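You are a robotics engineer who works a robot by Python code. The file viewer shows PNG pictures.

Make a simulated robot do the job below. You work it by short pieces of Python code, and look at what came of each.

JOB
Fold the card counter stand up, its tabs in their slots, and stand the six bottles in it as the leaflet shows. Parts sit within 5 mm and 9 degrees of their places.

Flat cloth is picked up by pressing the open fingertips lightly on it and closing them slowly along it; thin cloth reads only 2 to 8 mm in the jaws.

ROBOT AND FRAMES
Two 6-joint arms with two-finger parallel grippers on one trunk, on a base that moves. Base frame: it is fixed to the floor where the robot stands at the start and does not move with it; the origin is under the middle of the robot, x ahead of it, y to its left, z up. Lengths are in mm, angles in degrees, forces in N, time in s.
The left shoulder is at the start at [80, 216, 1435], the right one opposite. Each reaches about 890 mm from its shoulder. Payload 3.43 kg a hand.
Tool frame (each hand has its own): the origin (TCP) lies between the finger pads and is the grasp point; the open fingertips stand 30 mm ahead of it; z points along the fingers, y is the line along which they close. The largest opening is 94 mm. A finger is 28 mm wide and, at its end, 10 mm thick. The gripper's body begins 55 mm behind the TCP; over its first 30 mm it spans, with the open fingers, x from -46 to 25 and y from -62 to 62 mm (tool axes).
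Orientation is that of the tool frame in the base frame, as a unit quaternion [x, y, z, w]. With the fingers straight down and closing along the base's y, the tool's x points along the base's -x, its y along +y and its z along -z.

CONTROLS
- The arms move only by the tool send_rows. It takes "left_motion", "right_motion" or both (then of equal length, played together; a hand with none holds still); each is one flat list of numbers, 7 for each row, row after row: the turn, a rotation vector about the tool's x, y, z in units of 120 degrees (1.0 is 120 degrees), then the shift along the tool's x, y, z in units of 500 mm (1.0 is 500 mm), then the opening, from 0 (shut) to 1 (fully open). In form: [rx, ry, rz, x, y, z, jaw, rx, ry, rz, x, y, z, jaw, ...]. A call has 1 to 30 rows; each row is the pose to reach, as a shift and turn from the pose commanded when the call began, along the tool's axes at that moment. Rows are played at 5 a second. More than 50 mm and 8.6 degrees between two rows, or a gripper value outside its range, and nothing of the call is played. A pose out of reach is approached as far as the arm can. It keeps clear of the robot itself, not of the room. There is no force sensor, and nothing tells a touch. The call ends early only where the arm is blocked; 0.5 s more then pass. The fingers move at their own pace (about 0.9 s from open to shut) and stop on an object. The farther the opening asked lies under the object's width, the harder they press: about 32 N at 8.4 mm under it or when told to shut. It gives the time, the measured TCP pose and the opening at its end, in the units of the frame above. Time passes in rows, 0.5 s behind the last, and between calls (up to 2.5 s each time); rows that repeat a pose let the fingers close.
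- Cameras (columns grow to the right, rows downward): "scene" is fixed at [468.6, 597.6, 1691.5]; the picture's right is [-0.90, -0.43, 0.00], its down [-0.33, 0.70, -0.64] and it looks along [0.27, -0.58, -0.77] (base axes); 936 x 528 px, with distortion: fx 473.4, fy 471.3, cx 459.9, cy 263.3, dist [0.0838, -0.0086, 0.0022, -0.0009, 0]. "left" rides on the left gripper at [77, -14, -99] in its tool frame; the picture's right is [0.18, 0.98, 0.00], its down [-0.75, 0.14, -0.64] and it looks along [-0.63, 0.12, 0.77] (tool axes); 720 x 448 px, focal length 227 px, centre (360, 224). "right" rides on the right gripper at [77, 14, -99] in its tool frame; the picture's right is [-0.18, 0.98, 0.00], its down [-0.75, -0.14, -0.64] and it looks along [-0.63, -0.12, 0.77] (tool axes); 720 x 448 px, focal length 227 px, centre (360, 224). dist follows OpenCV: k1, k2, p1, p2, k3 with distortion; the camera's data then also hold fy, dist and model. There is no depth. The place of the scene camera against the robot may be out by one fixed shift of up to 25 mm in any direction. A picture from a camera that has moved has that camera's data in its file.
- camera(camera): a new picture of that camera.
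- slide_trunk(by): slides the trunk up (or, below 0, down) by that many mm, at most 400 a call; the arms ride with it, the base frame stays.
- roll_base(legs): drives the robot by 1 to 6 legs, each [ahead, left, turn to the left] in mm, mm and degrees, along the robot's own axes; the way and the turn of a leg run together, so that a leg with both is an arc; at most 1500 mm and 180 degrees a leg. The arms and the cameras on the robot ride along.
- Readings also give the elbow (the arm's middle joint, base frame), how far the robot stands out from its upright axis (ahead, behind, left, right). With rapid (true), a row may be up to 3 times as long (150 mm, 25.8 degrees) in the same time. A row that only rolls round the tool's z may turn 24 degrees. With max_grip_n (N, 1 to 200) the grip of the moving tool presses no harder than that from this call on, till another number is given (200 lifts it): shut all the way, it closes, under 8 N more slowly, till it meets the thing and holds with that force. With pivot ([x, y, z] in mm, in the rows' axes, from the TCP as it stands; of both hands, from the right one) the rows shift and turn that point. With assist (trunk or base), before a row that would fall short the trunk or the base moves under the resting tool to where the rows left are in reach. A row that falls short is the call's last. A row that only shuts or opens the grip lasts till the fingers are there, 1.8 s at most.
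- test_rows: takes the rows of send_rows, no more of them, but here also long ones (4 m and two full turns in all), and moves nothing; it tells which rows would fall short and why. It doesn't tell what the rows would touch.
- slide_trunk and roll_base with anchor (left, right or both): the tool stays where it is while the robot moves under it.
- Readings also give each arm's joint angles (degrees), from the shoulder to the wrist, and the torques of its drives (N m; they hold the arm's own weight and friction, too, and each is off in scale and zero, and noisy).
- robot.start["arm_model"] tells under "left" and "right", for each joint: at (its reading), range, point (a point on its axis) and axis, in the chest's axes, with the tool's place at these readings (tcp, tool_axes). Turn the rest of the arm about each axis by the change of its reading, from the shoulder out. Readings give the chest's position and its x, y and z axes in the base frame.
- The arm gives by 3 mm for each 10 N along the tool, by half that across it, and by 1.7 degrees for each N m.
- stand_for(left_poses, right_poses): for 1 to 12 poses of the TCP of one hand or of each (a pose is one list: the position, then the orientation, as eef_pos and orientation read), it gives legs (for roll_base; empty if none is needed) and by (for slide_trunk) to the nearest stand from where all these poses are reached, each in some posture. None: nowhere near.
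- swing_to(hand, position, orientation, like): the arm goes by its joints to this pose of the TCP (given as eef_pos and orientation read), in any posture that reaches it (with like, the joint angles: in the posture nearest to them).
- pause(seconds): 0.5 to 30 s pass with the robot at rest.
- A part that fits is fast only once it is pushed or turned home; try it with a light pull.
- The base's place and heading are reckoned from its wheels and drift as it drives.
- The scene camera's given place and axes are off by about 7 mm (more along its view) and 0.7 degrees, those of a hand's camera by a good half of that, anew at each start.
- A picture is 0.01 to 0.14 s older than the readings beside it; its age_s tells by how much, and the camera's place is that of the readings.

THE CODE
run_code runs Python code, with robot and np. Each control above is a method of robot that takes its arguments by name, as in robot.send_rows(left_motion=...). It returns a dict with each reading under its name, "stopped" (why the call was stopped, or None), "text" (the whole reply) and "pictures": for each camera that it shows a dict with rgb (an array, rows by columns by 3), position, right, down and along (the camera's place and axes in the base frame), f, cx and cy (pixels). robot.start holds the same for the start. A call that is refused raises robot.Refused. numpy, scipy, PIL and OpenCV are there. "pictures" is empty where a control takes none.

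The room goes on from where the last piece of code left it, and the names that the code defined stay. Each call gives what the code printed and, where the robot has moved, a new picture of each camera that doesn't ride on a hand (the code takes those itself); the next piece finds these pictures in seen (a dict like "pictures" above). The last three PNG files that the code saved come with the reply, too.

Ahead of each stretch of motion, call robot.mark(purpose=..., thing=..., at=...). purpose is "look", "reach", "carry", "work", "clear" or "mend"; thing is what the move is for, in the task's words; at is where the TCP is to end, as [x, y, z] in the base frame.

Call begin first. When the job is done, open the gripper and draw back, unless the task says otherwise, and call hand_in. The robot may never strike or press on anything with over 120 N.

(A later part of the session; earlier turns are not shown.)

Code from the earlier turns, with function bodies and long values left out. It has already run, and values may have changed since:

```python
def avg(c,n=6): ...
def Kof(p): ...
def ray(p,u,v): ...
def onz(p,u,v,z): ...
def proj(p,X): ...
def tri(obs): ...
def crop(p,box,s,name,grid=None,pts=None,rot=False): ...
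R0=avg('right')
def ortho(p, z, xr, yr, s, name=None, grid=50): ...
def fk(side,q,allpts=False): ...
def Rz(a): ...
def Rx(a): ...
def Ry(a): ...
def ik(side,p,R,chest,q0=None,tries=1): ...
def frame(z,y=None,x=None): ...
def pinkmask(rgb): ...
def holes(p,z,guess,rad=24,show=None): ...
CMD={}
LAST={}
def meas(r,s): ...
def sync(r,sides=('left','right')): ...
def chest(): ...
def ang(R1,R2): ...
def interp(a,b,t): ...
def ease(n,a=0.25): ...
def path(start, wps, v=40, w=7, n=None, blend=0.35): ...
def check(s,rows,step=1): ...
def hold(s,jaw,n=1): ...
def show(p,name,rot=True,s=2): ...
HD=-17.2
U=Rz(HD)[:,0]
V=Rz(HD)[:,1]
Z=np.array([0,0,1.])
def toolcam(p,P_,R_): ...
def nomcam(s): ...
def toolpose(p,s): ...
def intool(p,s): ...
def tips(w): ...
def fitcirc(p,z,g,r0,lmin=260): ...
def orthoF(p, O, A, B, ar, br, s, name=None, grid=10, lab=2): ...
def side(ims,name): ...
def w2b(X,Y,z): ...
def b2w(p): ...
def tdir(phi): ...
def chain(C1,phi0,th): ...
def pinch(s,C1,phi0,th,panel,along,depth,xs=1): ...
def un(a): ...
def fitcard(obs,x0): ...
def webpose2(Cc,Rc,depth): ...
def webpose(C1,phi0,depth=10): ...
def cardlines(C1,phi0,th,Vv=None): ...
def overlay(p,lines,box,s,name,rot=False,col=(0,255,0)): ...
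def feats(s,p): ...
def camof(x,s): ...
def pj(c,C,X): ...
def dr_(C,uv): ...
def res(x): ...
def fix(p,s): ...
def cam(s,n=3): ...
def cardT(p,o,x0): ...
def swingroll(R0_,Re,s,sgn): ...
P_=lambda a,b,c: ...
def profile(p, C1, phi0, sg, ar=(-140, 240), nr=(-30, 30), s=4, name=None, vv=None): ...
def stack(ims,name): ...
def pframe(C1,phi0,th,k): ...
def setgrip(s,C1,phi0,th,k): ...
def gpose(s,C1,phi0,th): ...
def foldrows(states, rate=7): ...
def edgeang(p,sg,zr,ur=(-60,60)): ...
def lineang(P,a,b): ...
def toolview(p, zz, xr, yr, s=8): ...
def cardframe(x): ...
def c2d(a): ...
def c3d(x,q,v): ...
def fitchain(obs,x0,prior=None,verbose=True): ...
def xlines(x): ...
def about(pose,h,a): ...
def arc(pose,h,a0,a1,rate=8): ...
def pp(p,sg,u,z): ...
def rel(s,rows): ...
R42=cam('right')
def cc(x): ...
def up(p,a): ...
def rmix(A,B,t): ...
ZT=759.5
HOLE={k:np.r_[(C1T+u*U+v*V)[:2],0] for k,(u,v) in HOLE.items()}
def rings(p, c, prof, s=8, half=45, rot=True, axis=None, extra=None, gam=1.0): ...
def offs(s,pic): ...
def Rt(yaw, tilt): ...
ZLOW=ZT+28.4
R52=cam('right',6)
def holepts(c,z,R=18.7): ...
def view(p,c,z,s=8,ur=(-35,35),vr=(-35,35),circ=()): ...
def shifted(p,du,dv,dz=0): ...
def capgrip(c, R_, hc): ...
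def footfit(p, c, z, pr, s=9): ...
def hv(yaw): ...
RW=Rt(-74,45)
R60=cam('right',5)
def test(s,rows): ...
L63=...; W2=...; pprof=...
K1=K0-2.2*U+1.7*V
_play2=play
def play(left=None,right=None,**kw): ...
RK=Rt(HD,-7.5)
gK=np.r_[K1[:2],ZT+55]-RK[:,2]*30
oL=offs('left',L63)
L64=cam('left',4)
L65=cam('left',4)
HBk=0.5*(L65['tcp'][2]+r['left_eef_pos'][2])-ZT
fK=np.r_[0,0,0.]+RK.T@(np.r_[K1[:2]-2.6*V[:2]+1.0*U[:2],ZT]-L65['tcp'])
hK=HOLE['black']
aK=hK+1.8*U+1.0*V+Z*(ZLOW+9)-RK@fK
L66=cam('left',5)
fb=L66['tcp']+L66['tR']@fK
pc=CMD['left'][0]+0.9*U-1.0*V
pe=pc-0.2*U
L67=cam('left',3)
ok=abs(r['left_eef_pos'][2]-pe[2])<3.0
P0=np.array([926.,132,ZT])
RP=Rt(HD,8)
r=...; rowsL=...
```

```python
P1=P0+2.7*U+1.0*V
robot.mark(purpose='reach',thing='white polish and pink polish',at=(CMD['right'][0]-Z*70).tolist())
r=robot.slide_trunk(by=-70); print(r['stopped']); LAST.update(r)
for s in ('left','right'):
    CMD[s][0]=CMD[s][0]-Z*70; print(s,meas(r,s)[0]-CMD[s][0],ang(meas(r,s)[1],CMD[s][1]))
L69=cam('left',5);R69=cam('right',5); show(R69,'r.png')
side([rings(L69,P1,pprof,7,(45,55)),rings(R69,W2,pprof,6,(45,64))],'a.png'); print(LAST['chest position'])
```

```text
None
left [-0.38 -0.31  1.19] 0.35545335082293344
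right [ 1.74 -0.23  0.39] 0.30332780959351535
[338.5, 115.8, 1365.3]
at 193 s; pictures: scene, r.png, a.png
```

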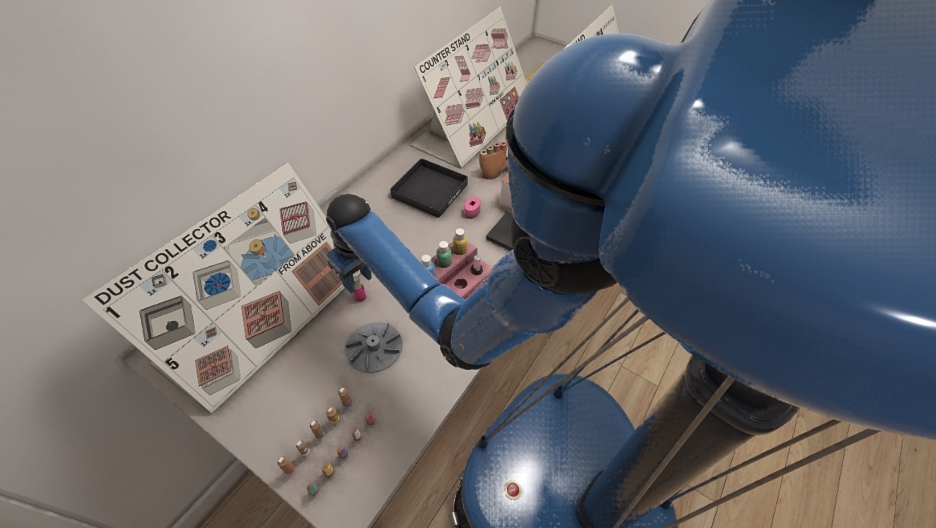

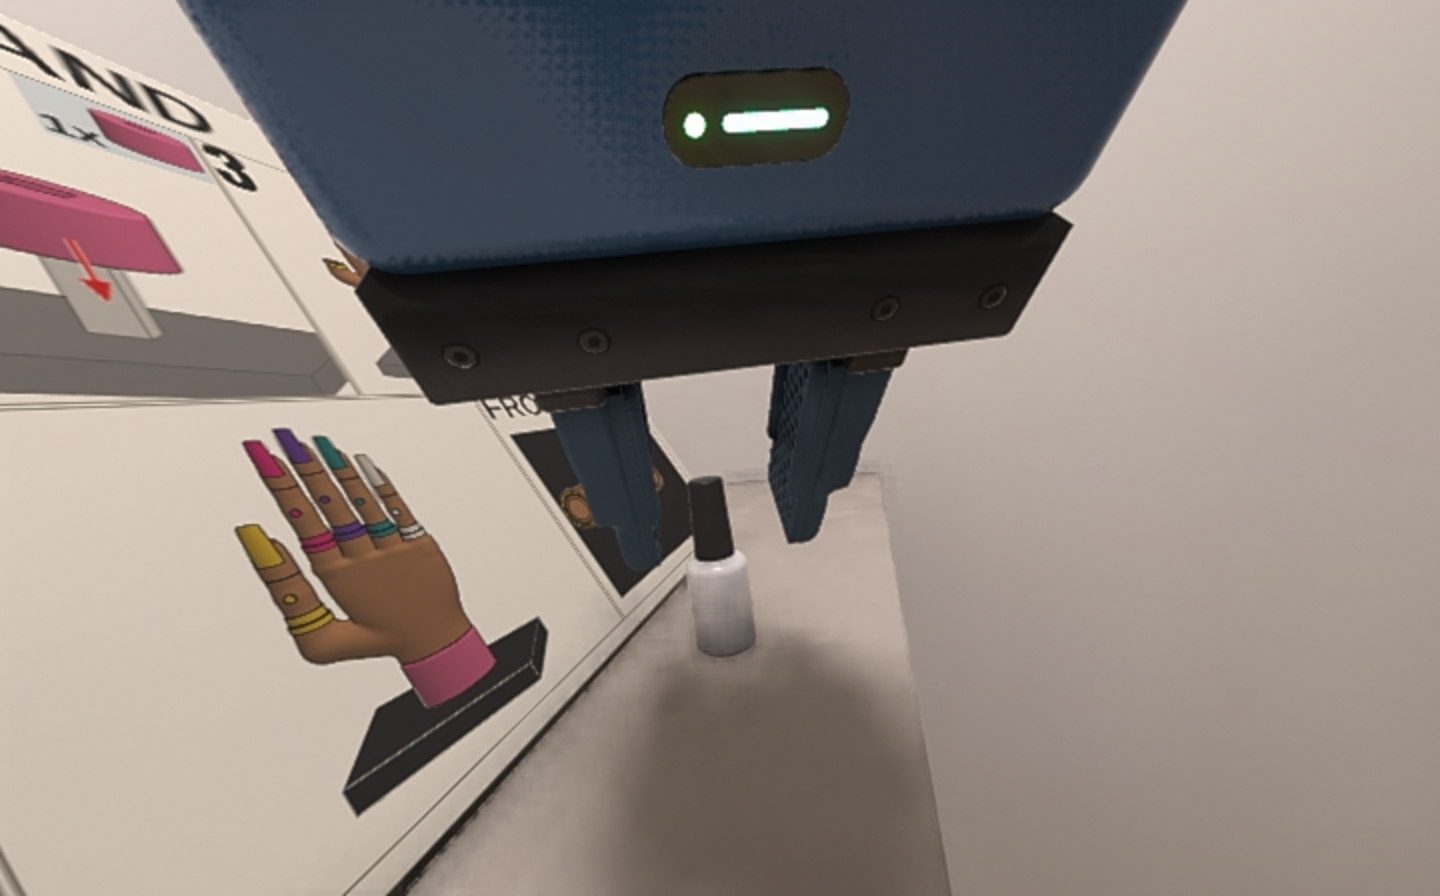

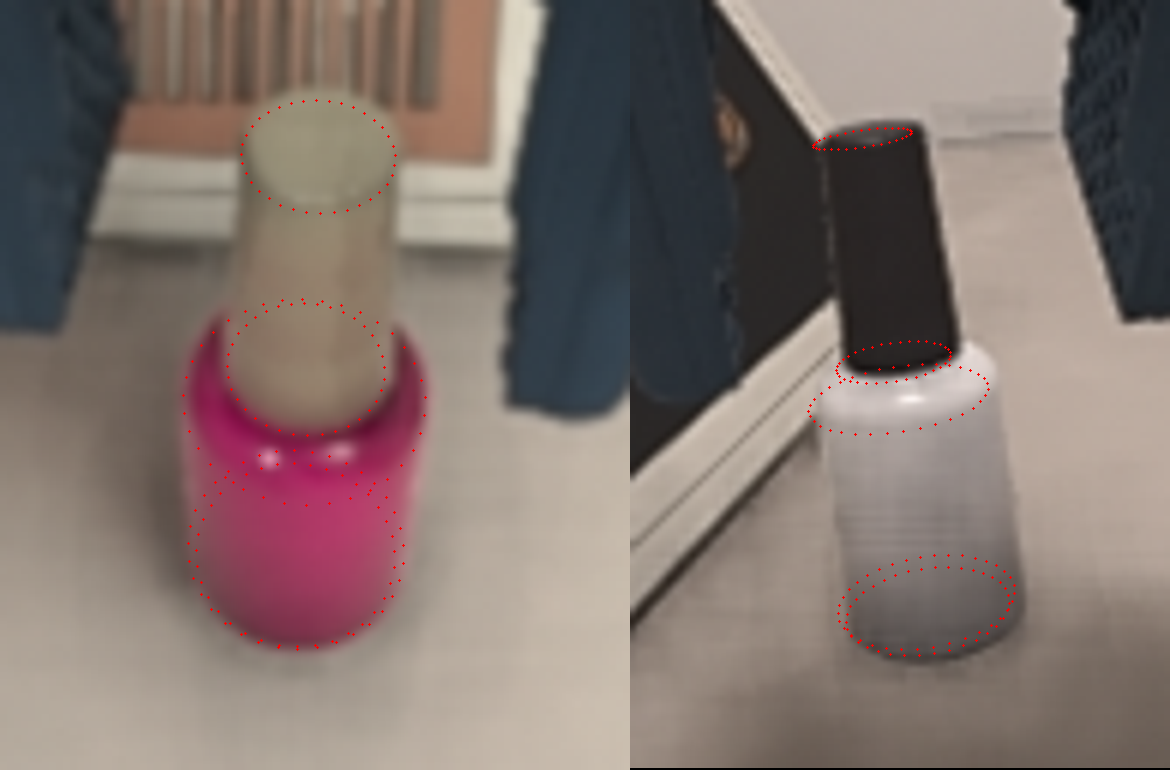

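```python
W3=W2-2*hv(-74)-1.2*hv(16)
oL=offs('left',L69); oR=offs('right',R69); print(oL,oR)
gP=np.r_[P1[:2],ZT+55.5]-RP[:,2]*30; gW=capgrip(W3,RW,ZT+50)-2.5*hv(-74)
robot.mark(purpose='reach',thing='white polish and pink polish',at=gW.tolist())
r=play(left=path(CMD['left'],[[gP+oL,RP,32]],v=6),right=path(CMD['right'],[[gW+oR-hv(-74)*22+Z,RW,36],[gW+oR,RW,32,10]],v=16))
L70=cam('left',4);R70=cam('right',4)
side([rings(L70,P1,pprof,7,(50,55)),rings(R70,W3,pprof,4,(70,96))],'a.png')
print('pink in tool',L70['tR'].T@(np.r_[P1[:2],ZT+60]-L70['tcp']),'white in tool',R70['tR'].T@(np.r_[W3[:2],ZT+60]-R70['tcp']))
print('knob',tri([up(R60,(740,752)),up(R42,(1350,678))]))
print('corner',tri([up(R60,(481,787)),up(R42,(1075,612)),up(R52,(918,660))]))
print('corner2',tri([up(R60,(764,637)),up(R42,(1250,543)),up(R52,(1395,652))]))
print('leaflet top left',tri([up(R60,(1015,765)),up(R0,(1128,399))]))
```

```text
[-0.62 -0.28 -1.31] [-0.63 -0.37 -0.57]
left n 4 err 0.0 jump 1 min [ -4.  14.   0.  86.  -0. -95.   3.] max [ -3.  15.   0.  89.  -0. -93.   3.] end [ -3.  15.   0.  86.  -0. -93.   3.]
right n 6 err 0.0 jump 6 min [ 59.  25.   0.  40.   2. -41.  -3.] max [ 59.  36.   0.  61.   2. -31.  -3.] end [ 59.  36.   0.  40.   2. -31.  -3.]
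left t 194.6 [923.4 132.7 843.2] dp [-0.87 -0.41 -0.19] dr [ 0.16 -0.15 -0.2 ] jaw 32.3 q [-3.7, 14.7, 0.0, 85.9, -0.8, -92.5, 3.2] tau [-0.58, 13.91, 0.03, 7.46, 0.05, 0.08, 0.08]
right t 194.6 [ 525.6 -781.4  841.2] dp [ 0.66 -0.54  1.15] dr [ 0.16 -0.05  0.4 ] jaw 37.3 q [58.7, 36.2, 0.0, 40.6, 2.9, -31.9, -3.9] tau [-0.56, 20.6, -1.11, 7.59, -0.03, 0.89, 0.09]
pink in tool [-1.71 -1.41 24.64] white in tool [ 5.21  0.96 24.7 ]
knob (array([ 659.76, -357.04,  874.18]), [array([ 0.1, -1.5]), array([-0.4,  0.9])])
corner (array([ 753.72, -283.94,  858.78]), [array([-0.3,  0.8]), array([ 0.4, -1. ]), array([-0.4,  0.8])])
corner2 (array([ 728.15, -448.77,  859.8 ]), [array([-0.3, -0.2]), array([ 0.3, -0.4]), array([0.5, 1.3])])
leaflet top left (array([ 620.24, -559.62,  751.  ]), [array([ 0.4, -0.4]), array([-0.5,  0.1])])
at 195 s; pictures: scene, a.png
```

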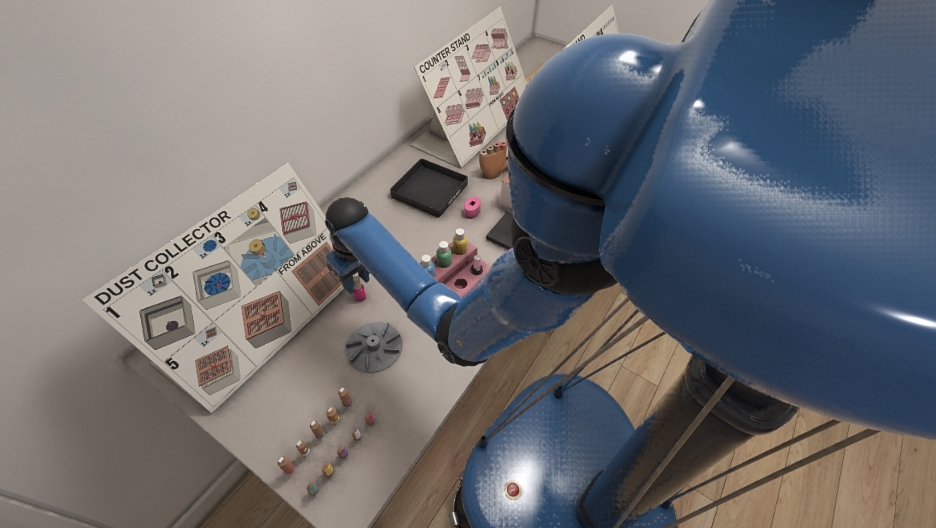

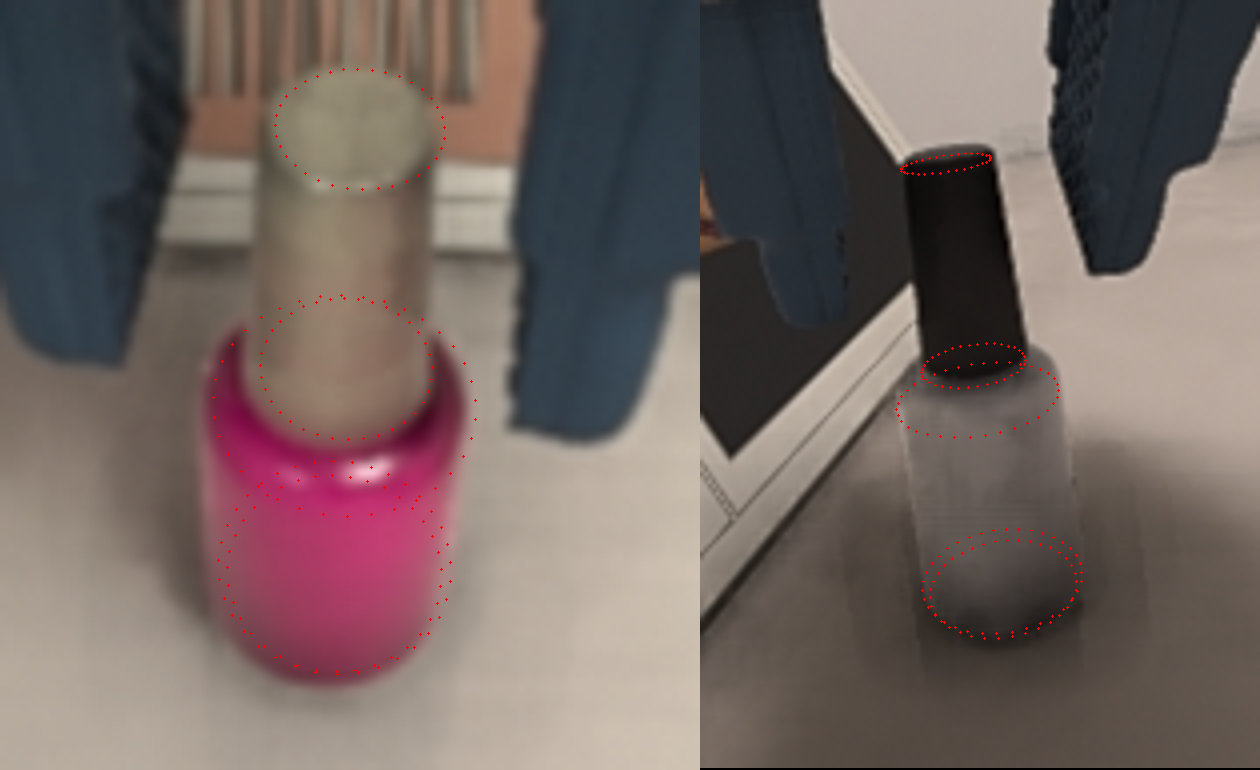

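```python
r=play(left=hold('left',0),right=hold('right',0),max_grip_n=28)
assert 12<r['left_gripper_width']<19 and 12<r['right_gripper_width']<19
L71=cam('left');R71=cam('right')
tW=0.5*(R70['tcp']+R71['tcp']); fW=R71['tR'].T@(W3-1.0*hv(-74)-tW); fW[1]=0
tP=0.5*(L70['tcp']+L71['tcp']); fP=L71['tR'].T@(P1-0.8*U-tP); fP[1]=0
zW=tW[2]; zP=tP[2]; print(fW,fP,zW,zP)
RW2=Rt(6,45); hW=HOLE['white']
aW=hW+Z*(ZLOW+9)-RW2@fW
pR=CMD['right'][0]; pL=CMD['left'][0]
rowsR=path(CMD['right'],[[pR+Z*50-hv(-74)*28,RW,0,22],[np.array([560.,-610,950]),Rt(-66,45),0],[np.array([665.,-440,982]),Rt(-45,45),0],[np.array([715.,-240,975]),Rt(-20,45),0],[np.array([690.,-50,935]),Rt(2,45),0,38],[aW+Z*18-hv(6)*4,RW2,0,25],[aW,RW2,0,14]],v=47,w=8.3)
wL=w2b(440,205,888)
rowsL=hold('left',0,2)+path(CMD['left'],[[pL+Z*44-U*8,RP,0,16],[wL,RP,0,20]],v=20)
print(len(rowsR)); check('right',rowsR); check('left',rowsL)
print(test('right',rowsR[:30]),test('left',rowsL))
```

```text
left t 195.8 [923.5 133.2 843.1] dp [-0.77  0.09 -0.29] dr [ 0.36 -0.29 -0.07] jaw 15.8 q [-3.6, 14.7, 0.0, 85.9, -0.8, -92.6, 3.2] tau [-0.26, 14.22, -0.07, 7.25, 0.06, 0.16, 0.08]
right t 195.8 [ 525.6 -781.1  840.8] dp [ 0.66 -0.24  0.75] dr [0.07 0.01 0.36] jaw 15.4 q [58.7, 36.2, 0.0, 40.4, 2.7, -31.8, -3.8] tau [-0.74, 20.05, -0.62, 7.47, 0.06, 0.72, 0.11]
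[48.06  0.   66.36] [ 7.39  0.   83.87] 840.419757971428 843.5910644599592
26
right n 26 err 0.0 jump 12 min [-44. -24.   0.  44. -17. -74.  -3.] max [ 59.  35.   0. 134.   2. -34.  25.] end [-44. -18.   0. 117. -17. -57.  25.]
left n 12 err 0.0 jump 4 min [  -4.   -2.    0.   86.   -0. -105.    1.] max [ -2.  15.   0. 114.  -0. -93.   3.] end [  -2.   -2.    0.  114.   -0. -105.    1.]
every row is in reach every row is in reach
at 196 s; pictures: scene
```

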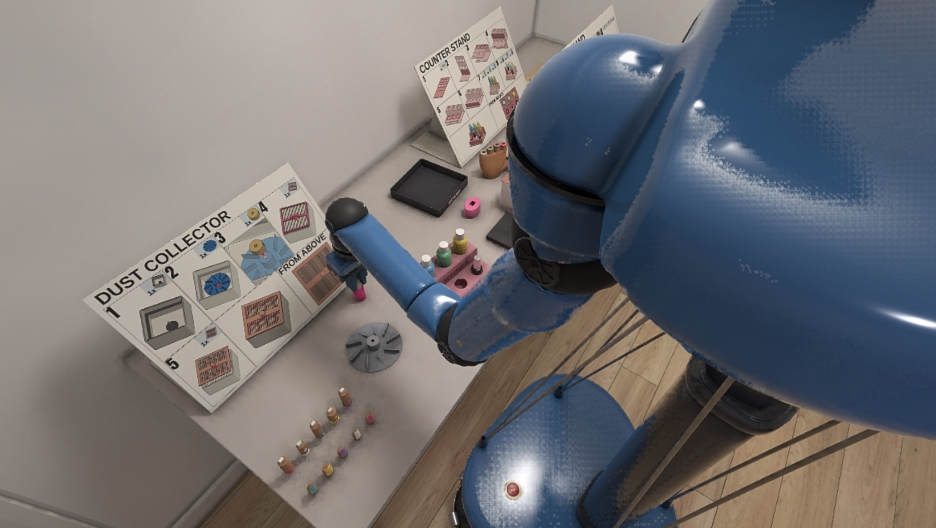

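```python
obs={'black':(HOLE['black'],836,13.5),'yellow':(HOLE['yellow'],882,17),'green':(HOLE['green'],882,17),'post':(np.array([665,-205,0]),865,12),'knob':(np.array([660,-357,0]),876,15)}
worst={}
for a_,b_ in zip(rowsR,rowsR[1:]):
    for t_ in (0,.25,.5,.75):
        p_,R_,_=interp(a_,b_,t_); f_=p_+R_@fW
        for k,(c_,zt,rr_) in obs.items():
            d_=max(np.linalg.norm((f_-c_)[:2])-rr_-13.5,f_[2]-zt); worst[k]=min(worst.get(k,1e9),round(d_))
print(worst); assert min(worst.values())>10
robot.mark(purpose='carry',thing='white polish (pink polish lifted by the left hand)',at=aW.tolist())
r=play(left=rowsL,right=rowsR)
L72=cam('left',5);R72=cam('right',5); show(R72,'r.png'); show(L72,'l.png')
stack([view(x,hW,ZLOW,8,(-30,30),(-85,85),[(0,0,14.9),(0,53.7,14.9),(0,-53.7,14.9)]) for x in (L72,R72)],'a.png')
fb=R72['tcp']+R72['tR']@fW; print((fb-hW)@U,(fb-hW)@V,fb[2])
```

```text
{'black': -3, 'yellow': 24, 'green': 25, 'post': 31, 'knob': 21}
Traceback (most recent call last):
  File "code125", line 8, in <module>
    print(worst); assert min(worst.values())>10
                         ^^^^^^^^^^^^^^^^^^^^^^
AssertionError
at 196 s; pictures: none, as the robot has not moved
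```

```python
rowsR=path(CMD['right'],[[pR+Z*50-hv(-74)*28,RW,0,22],[np.array([560.,-610,950]),Rt(-66,45),0],[np.array([665.,-440,982]),Rt(-45,45),0],[np.array([715.,-240,975]),Rt(-20,45),0],[np.array([698.,-70,950]),Rt(0,45),0,42],[aW+Z*58-hv(6)*6,RW2,0,30],[aW,RW2,0,16]],v=47,w=8.3)
worst={}
for a_,b_ in zip(rowsR,rowsR[1:]):
    for t_ in (0,.25,.5,.75):
        p_,R_,_=interp(a_,b_,t_); f_=p_+R_@fW
        for k,(c_,zt,rr_) in obs.items():
            d_=max(np.linalg.norm((f_-c_)[:2])-rr_-13.5,f_[2]-zt); worst[k]=min(worst.get(k,1e9),round(d_))
print(len(rowsR),worst); assert min(worst.values())>10 and len(rowsR)<=30
robot.mark(purpose='carry',thing='white polish (pink polish lifted by the left hand)',at=aW.tolist())
r=play(left=rowsL,right=rowsR)
L72=cam('left',5);R72=cam('right',5); show(R72,'r.png'); show(L72,'l.png')
stack([view(x,hW,ZLOW,8,(-30,30),(-85,85),[(0,0,14.9),(0,53.7,14.9),(0,-53.7,14.9)]) for x in (L72,R72)],'a.png')
fb=R72['tcp']+R72['tR']@fW; print((fb-hW)@U,(fb-hW)@V,fb[2])
```

```text
27 {'black': 16, 'yellow': 17, 'green': 25, 'post': 32, 'knob': 22}
left n 12 err 0.0 jump 4 min [  -4.   -2.    0.   86.   -0. -105.    1.] max [ -2.  15.   0. 114.  -0. -93.   3.] end [  -2.   -2.    0.  114.   -0. -105.    1.]
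right n 27 err 0.0 jump 12 min [-44. -22.   0.  44. -17. -74.  -3.] max [ 59.  35.   0. 134.   2. -34.  25.] end [-44. -18.   0. 117. -17. -57.  25.]
left t 201.5 [821.4 183.6 888.3] dp [0.16 0.28 0.3 ] dr [ 0.27 -0.16 -0.19] jaw 15.8 q [-1.7, -1.7, 0.0, 114.6, -0.6, -104.9, 1.2] tau [-0.52, 8.65, -0.1, 7.5, 0.06, 0.07, 0.09]
right t 201.5 [706.9  11.6 877.6] dp [-3.98  1.44 -0.21] dr [-0.18  0.02  0.13] jaw 15.4 q [-44.5, -18.4, 0.0, 117.5, -17.9, -57.4, 25.1] tau [-0.43, 4.08, -0.47, 8.64, -0.32, 0.92, 0.07]
-3.090416115419715 -0.6838434882426425 797.843695693695
at 202 s; pictures: scene, r.png, l.png, a.png
```

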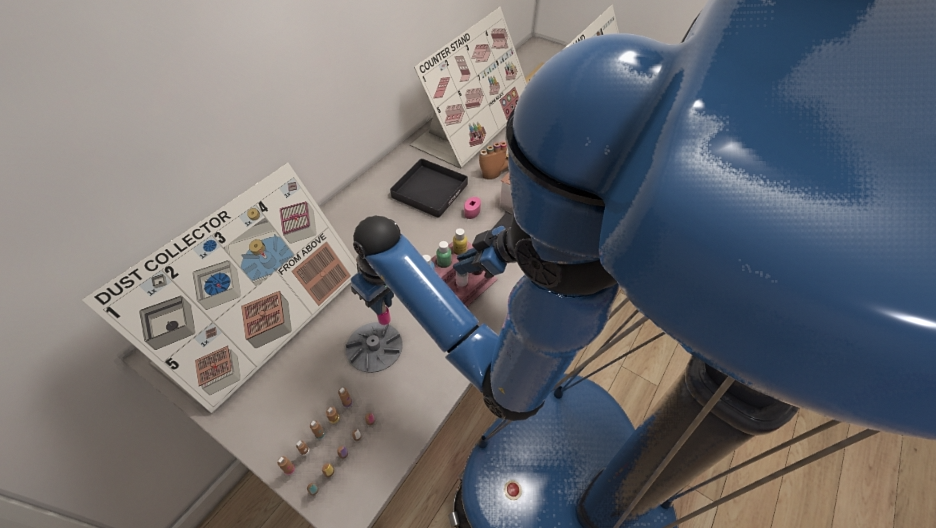

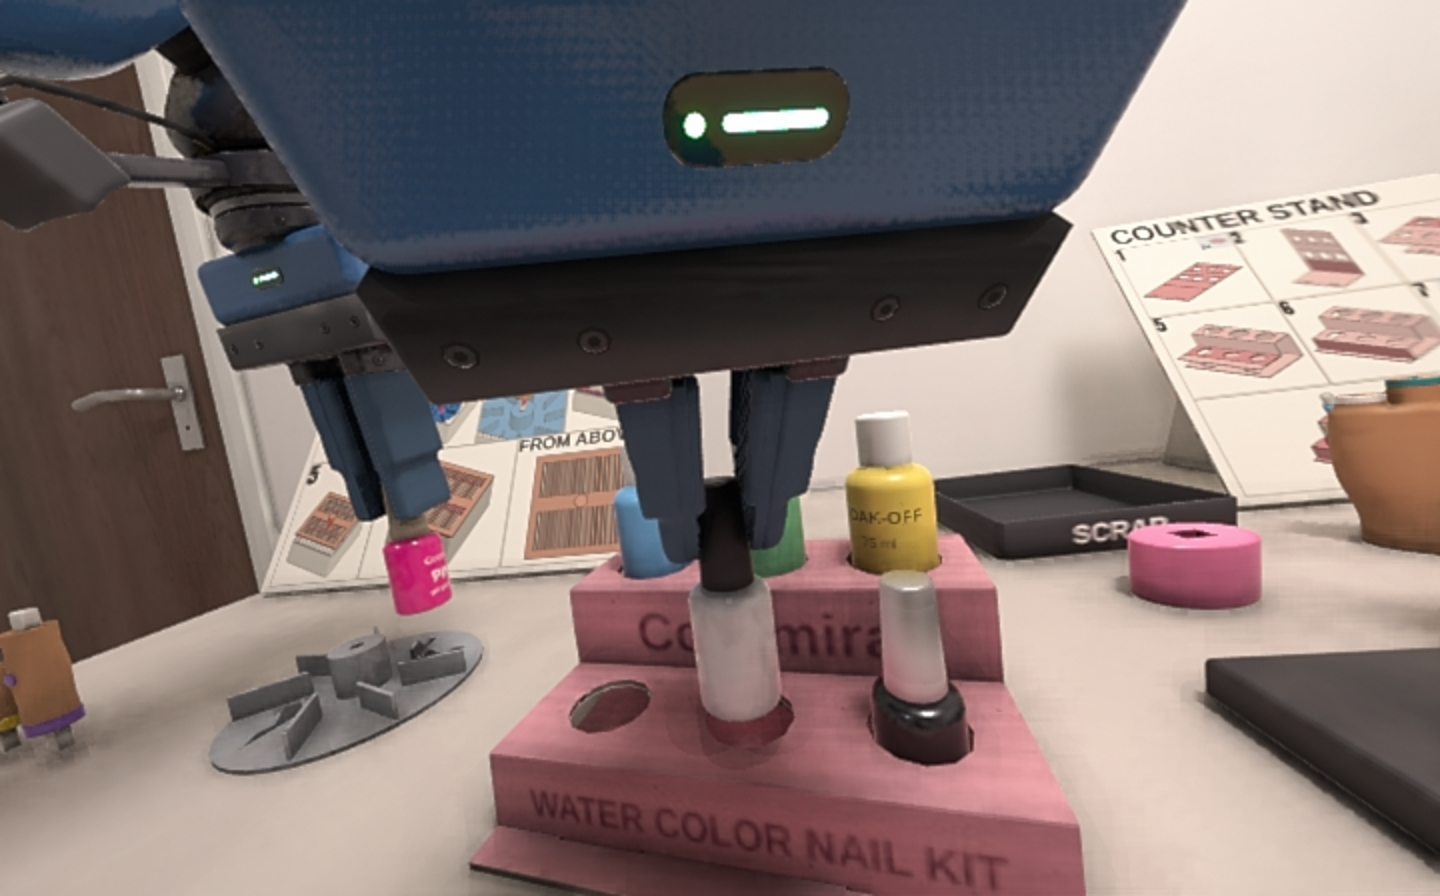

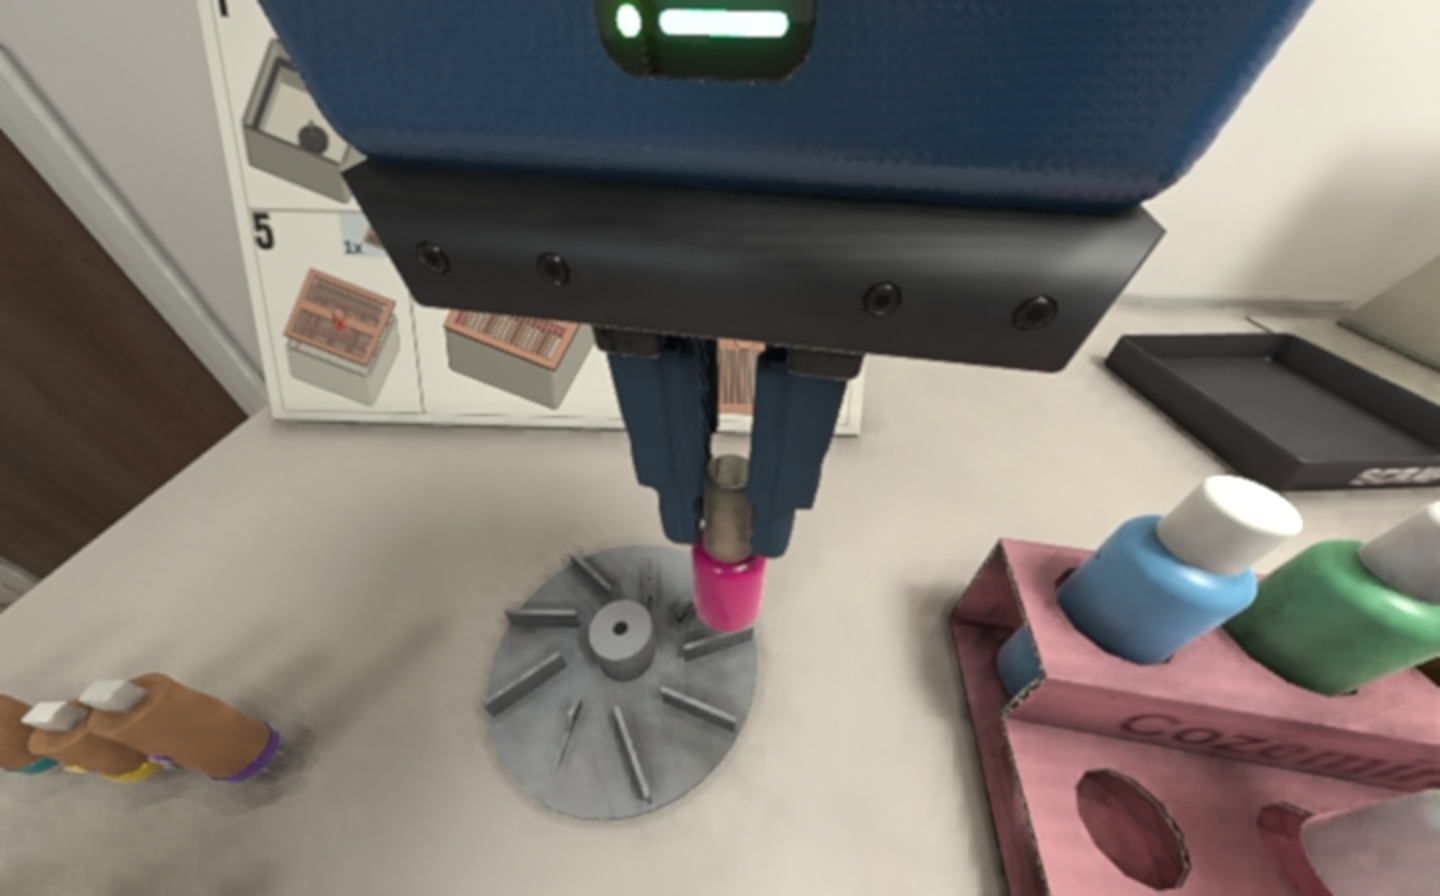

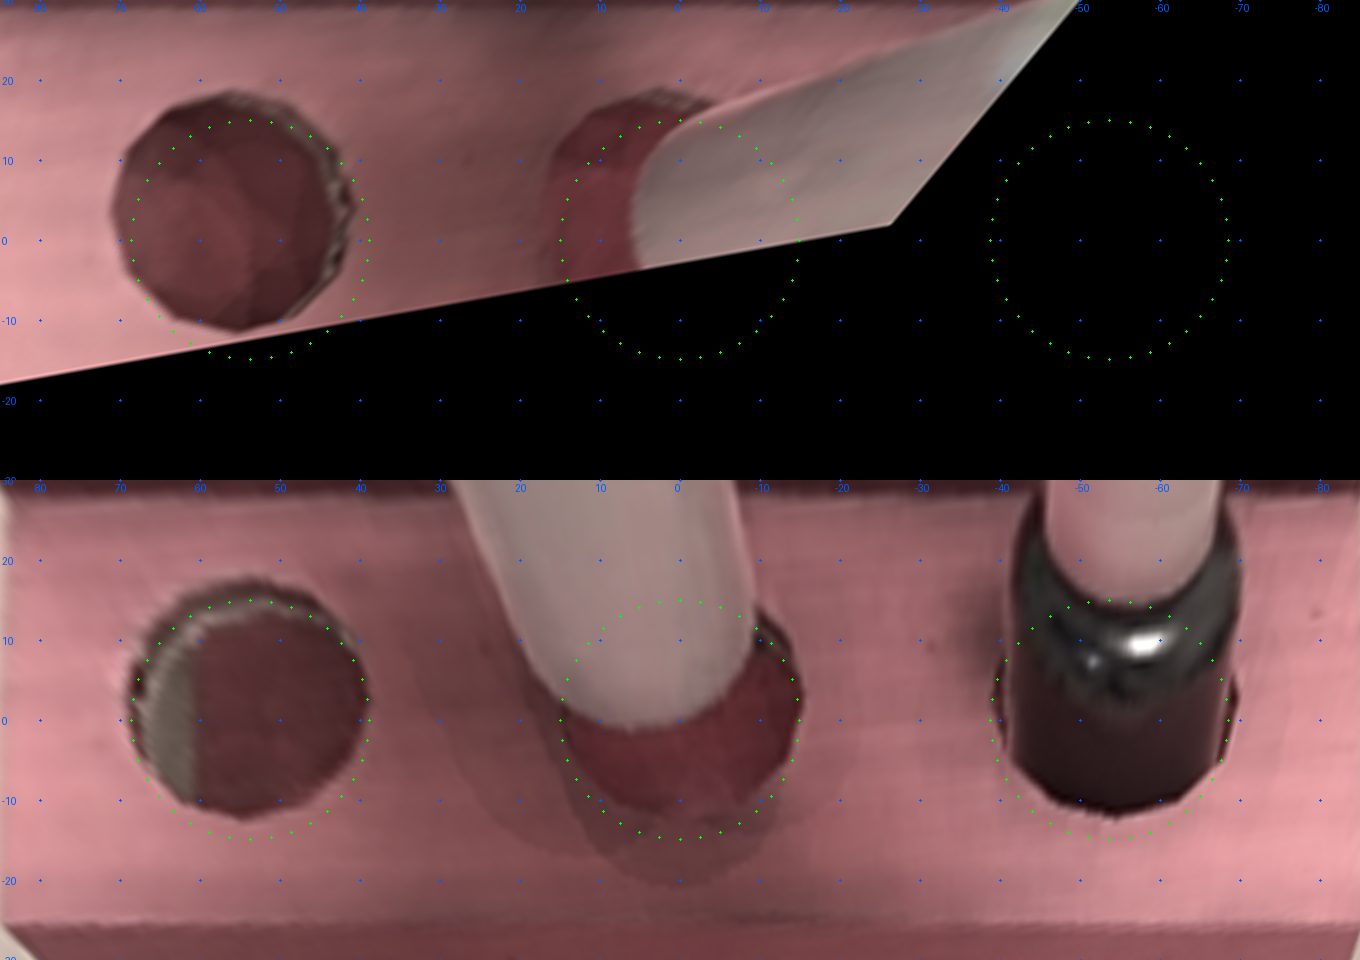

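```python
Lq=shifted(L72,3.7,2.3); Rq=shifted(R72,1.7,-0.5,0.8)
ims=[]
for x in (Lq,Rq):
    ims.append(view(x,hW,fb[2]-0.8+0.7,9,(-30,30),(-30,30),[(0,0,13.2),(-4.8,0,13.2)]))
side(ims,'a.png')
crop(R72,(170,0,500,130),4,'b.png',rot=True)
```

```text
at 202 s; pictures: a.png, b.png
```

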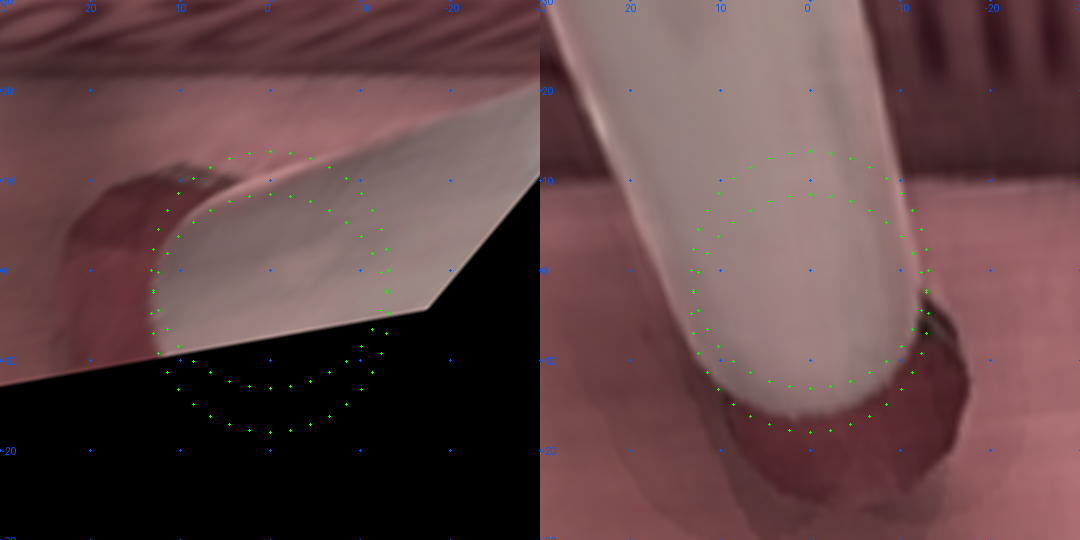

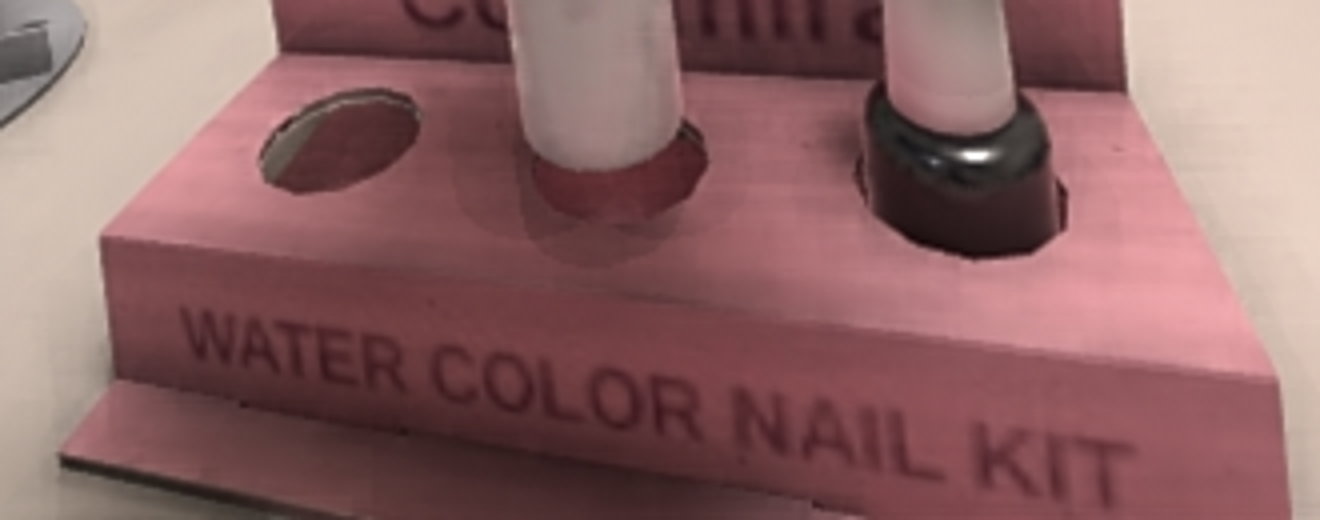

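```python
pc=CMD['right'][0]+3.0*U-0.6*V; pe=pc-0.2*U; pe[2]=842.6
robot.mark(purpose='carry',thing='white polish',at=pe.tolist())
r=play(right=path(CMD['right'],[[pc-Z*3,RW2,0,4],[pc-Z*15,RW2,0,5],[pe+Z*6,RW2,0,10],[pe,RW2,0,4]],v=10))
R73=cam('right',4); show(R73,'r.png')
```

```text
right n 9 err 0.0 jump 2 min [-44. -18.   0. 111. -18. -57.  24.] max [-43. -18.   0. 117. -17. -51.  26.] end [-43. -18.   0. 111. -18. -51.  26.]
right t 203.6 [712.    9.8 843.6] dp [-1.38  1.04  1.  ] dr [-0.08  0.03  0.17] jaw 15.4 q [-43.6, -17.9, 0.0, 110.8, -18.5, -51.3, 26.4] tau [-0.36, 4.71, -0.78, 8.09, -0.3, 0.98, 0.1]
at 204 s; pictures: scene, r.png
```

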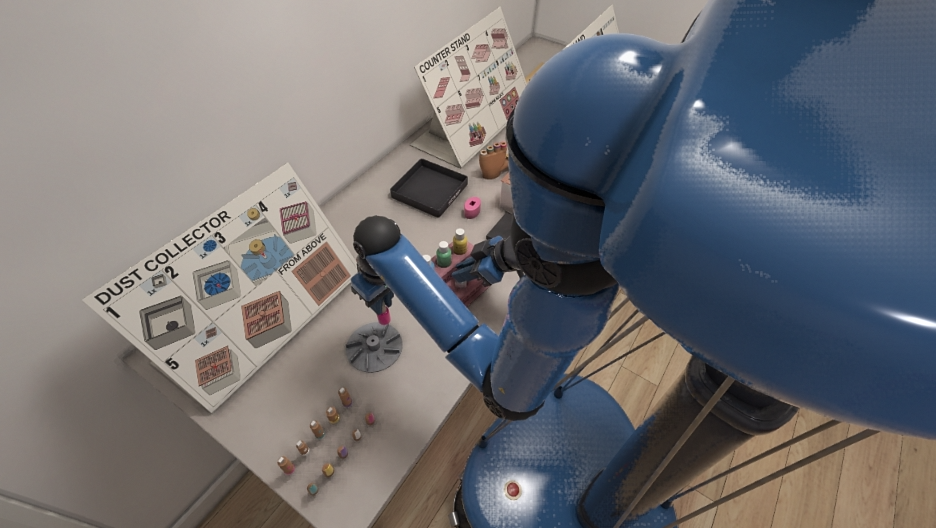

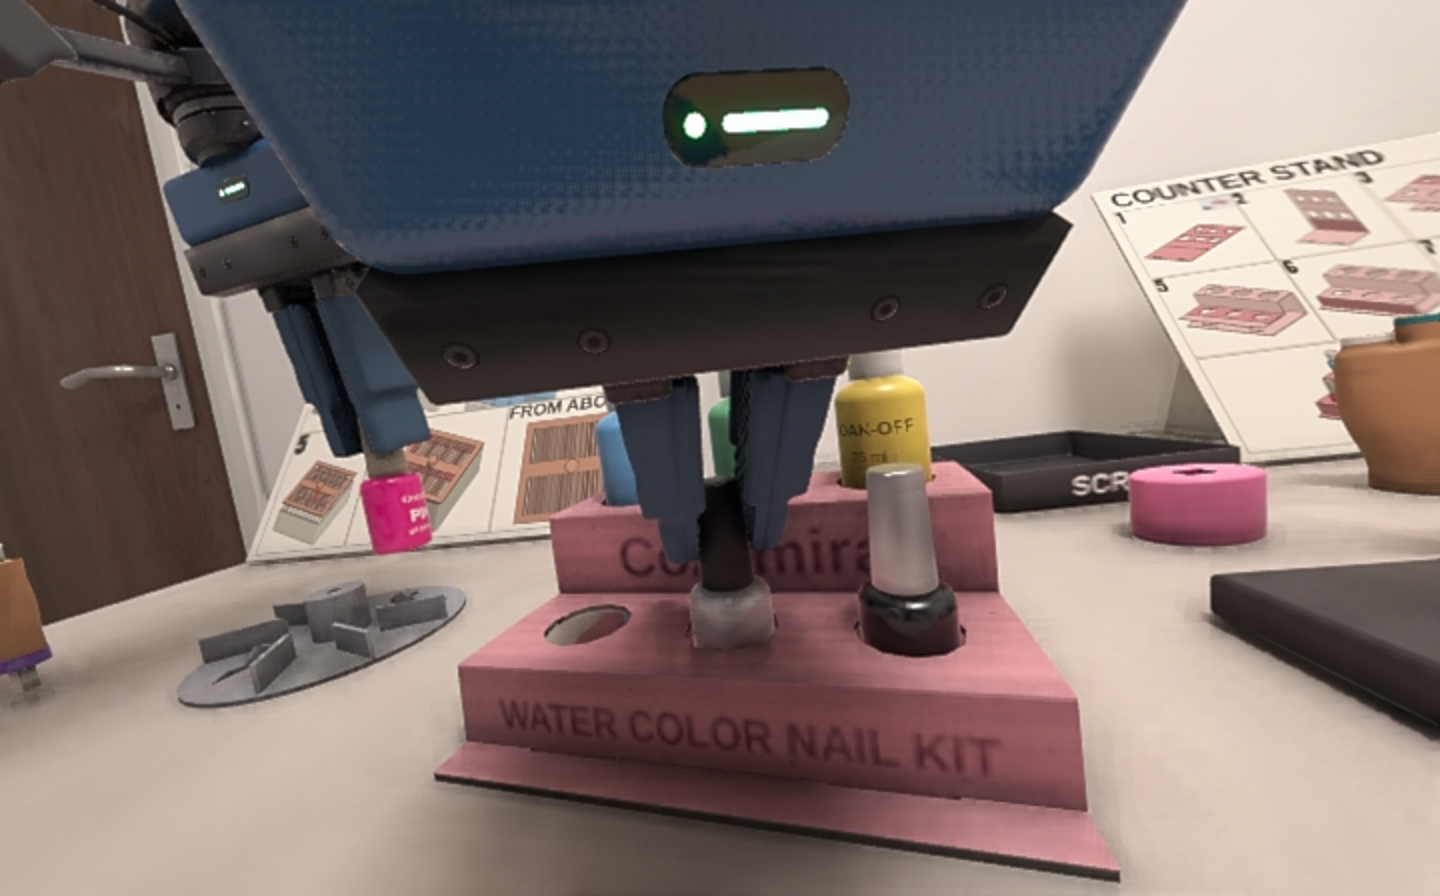

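```python
pR=CMD['right'][0]
RE=Rt(32,36); pE=np.array([685.,-150,930])
rowsR=hold('right',30,3)+path([pR,RW2,30],[[pR-hv(6)*32+Z*42,RW2,30,18],[pE,RE,50]],v=36,w=7)
hP=HOLE['pink']
aP=hP+3.0*U+2.0*V+Z*(ZLOW+9)-RP@fP
rowsL=hold('left',0,8)+path(CMD['left'],[[aP-U*8+V*50+Z*8,RP,0],[aP,RP,0,16]],v=25)
robot.mark(purpose='carry',thing='pink polish (right hand lets go of the white one and draws back)',at=aP.tolist())
r=play(left=rowsL,right=rowsR)
L74=cam('left',5);R74=cam('right',5); show(R74,'r.png')
fb=L74['tcp']+L74['tR']@fP; print((fb-hP)@U,(fb-hP)@V,fb[2])
stack([view(L74,hP,ZLOW,8,(-30,30),(-135,35),[(0,0,14.9),(0,-53.7,14.9),(0,-107.4,14.9)]),footfit(L74,fb,fb[2]+0.8,13.2)],'a.png'); show(L74,'l.png')
```

```text
left n 18 err 0.0 jump 4 min [ -27.   -7.    0.  114.   -4. -105.    1.] max [  -2.   -2.    0.  120.   -0. -104.   26.] end [ -27.   -3.    0.  115.   -4. -104.   26.]
right n 13 err 0.0 jump 20 min [-45. -24.   0. 111. -19. -91. -49.] max [  6. -14.   0. 129.  29. -51.  27.] end [  6. -14.   0. 128.  29. -91. -49.]
left t 208.1 [738.2  65.7 878.9] dp [-0.76  0.49 -2.08] dr [ 0.27 -0.16 -0.19] jaw 15.8 q [-27.0, -3.5, 0.0, 115.0, -4.0, -104.3, 25.4] tau [-0.14, 8.45, -0.1, 7.2, 0.07, 0.17, 0.06]
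right t 208.1 [ 683.8 -148.5  931.2] dp [-1.2  1.5  1.2] dr [-0.01  0.11  0.24] jaw 49.1 q [6.3, -14.5, 0.0, 127.9, 29.1, -90.9, -49.3] tau [-0.25, 4.56, -0.98, 7.12, 0.57, 0.55, 0.05]
3.012388883555529 3.99528886088715 796.545795256472
at 208 s; pictures: scene, r.png, a.png, l.png
```

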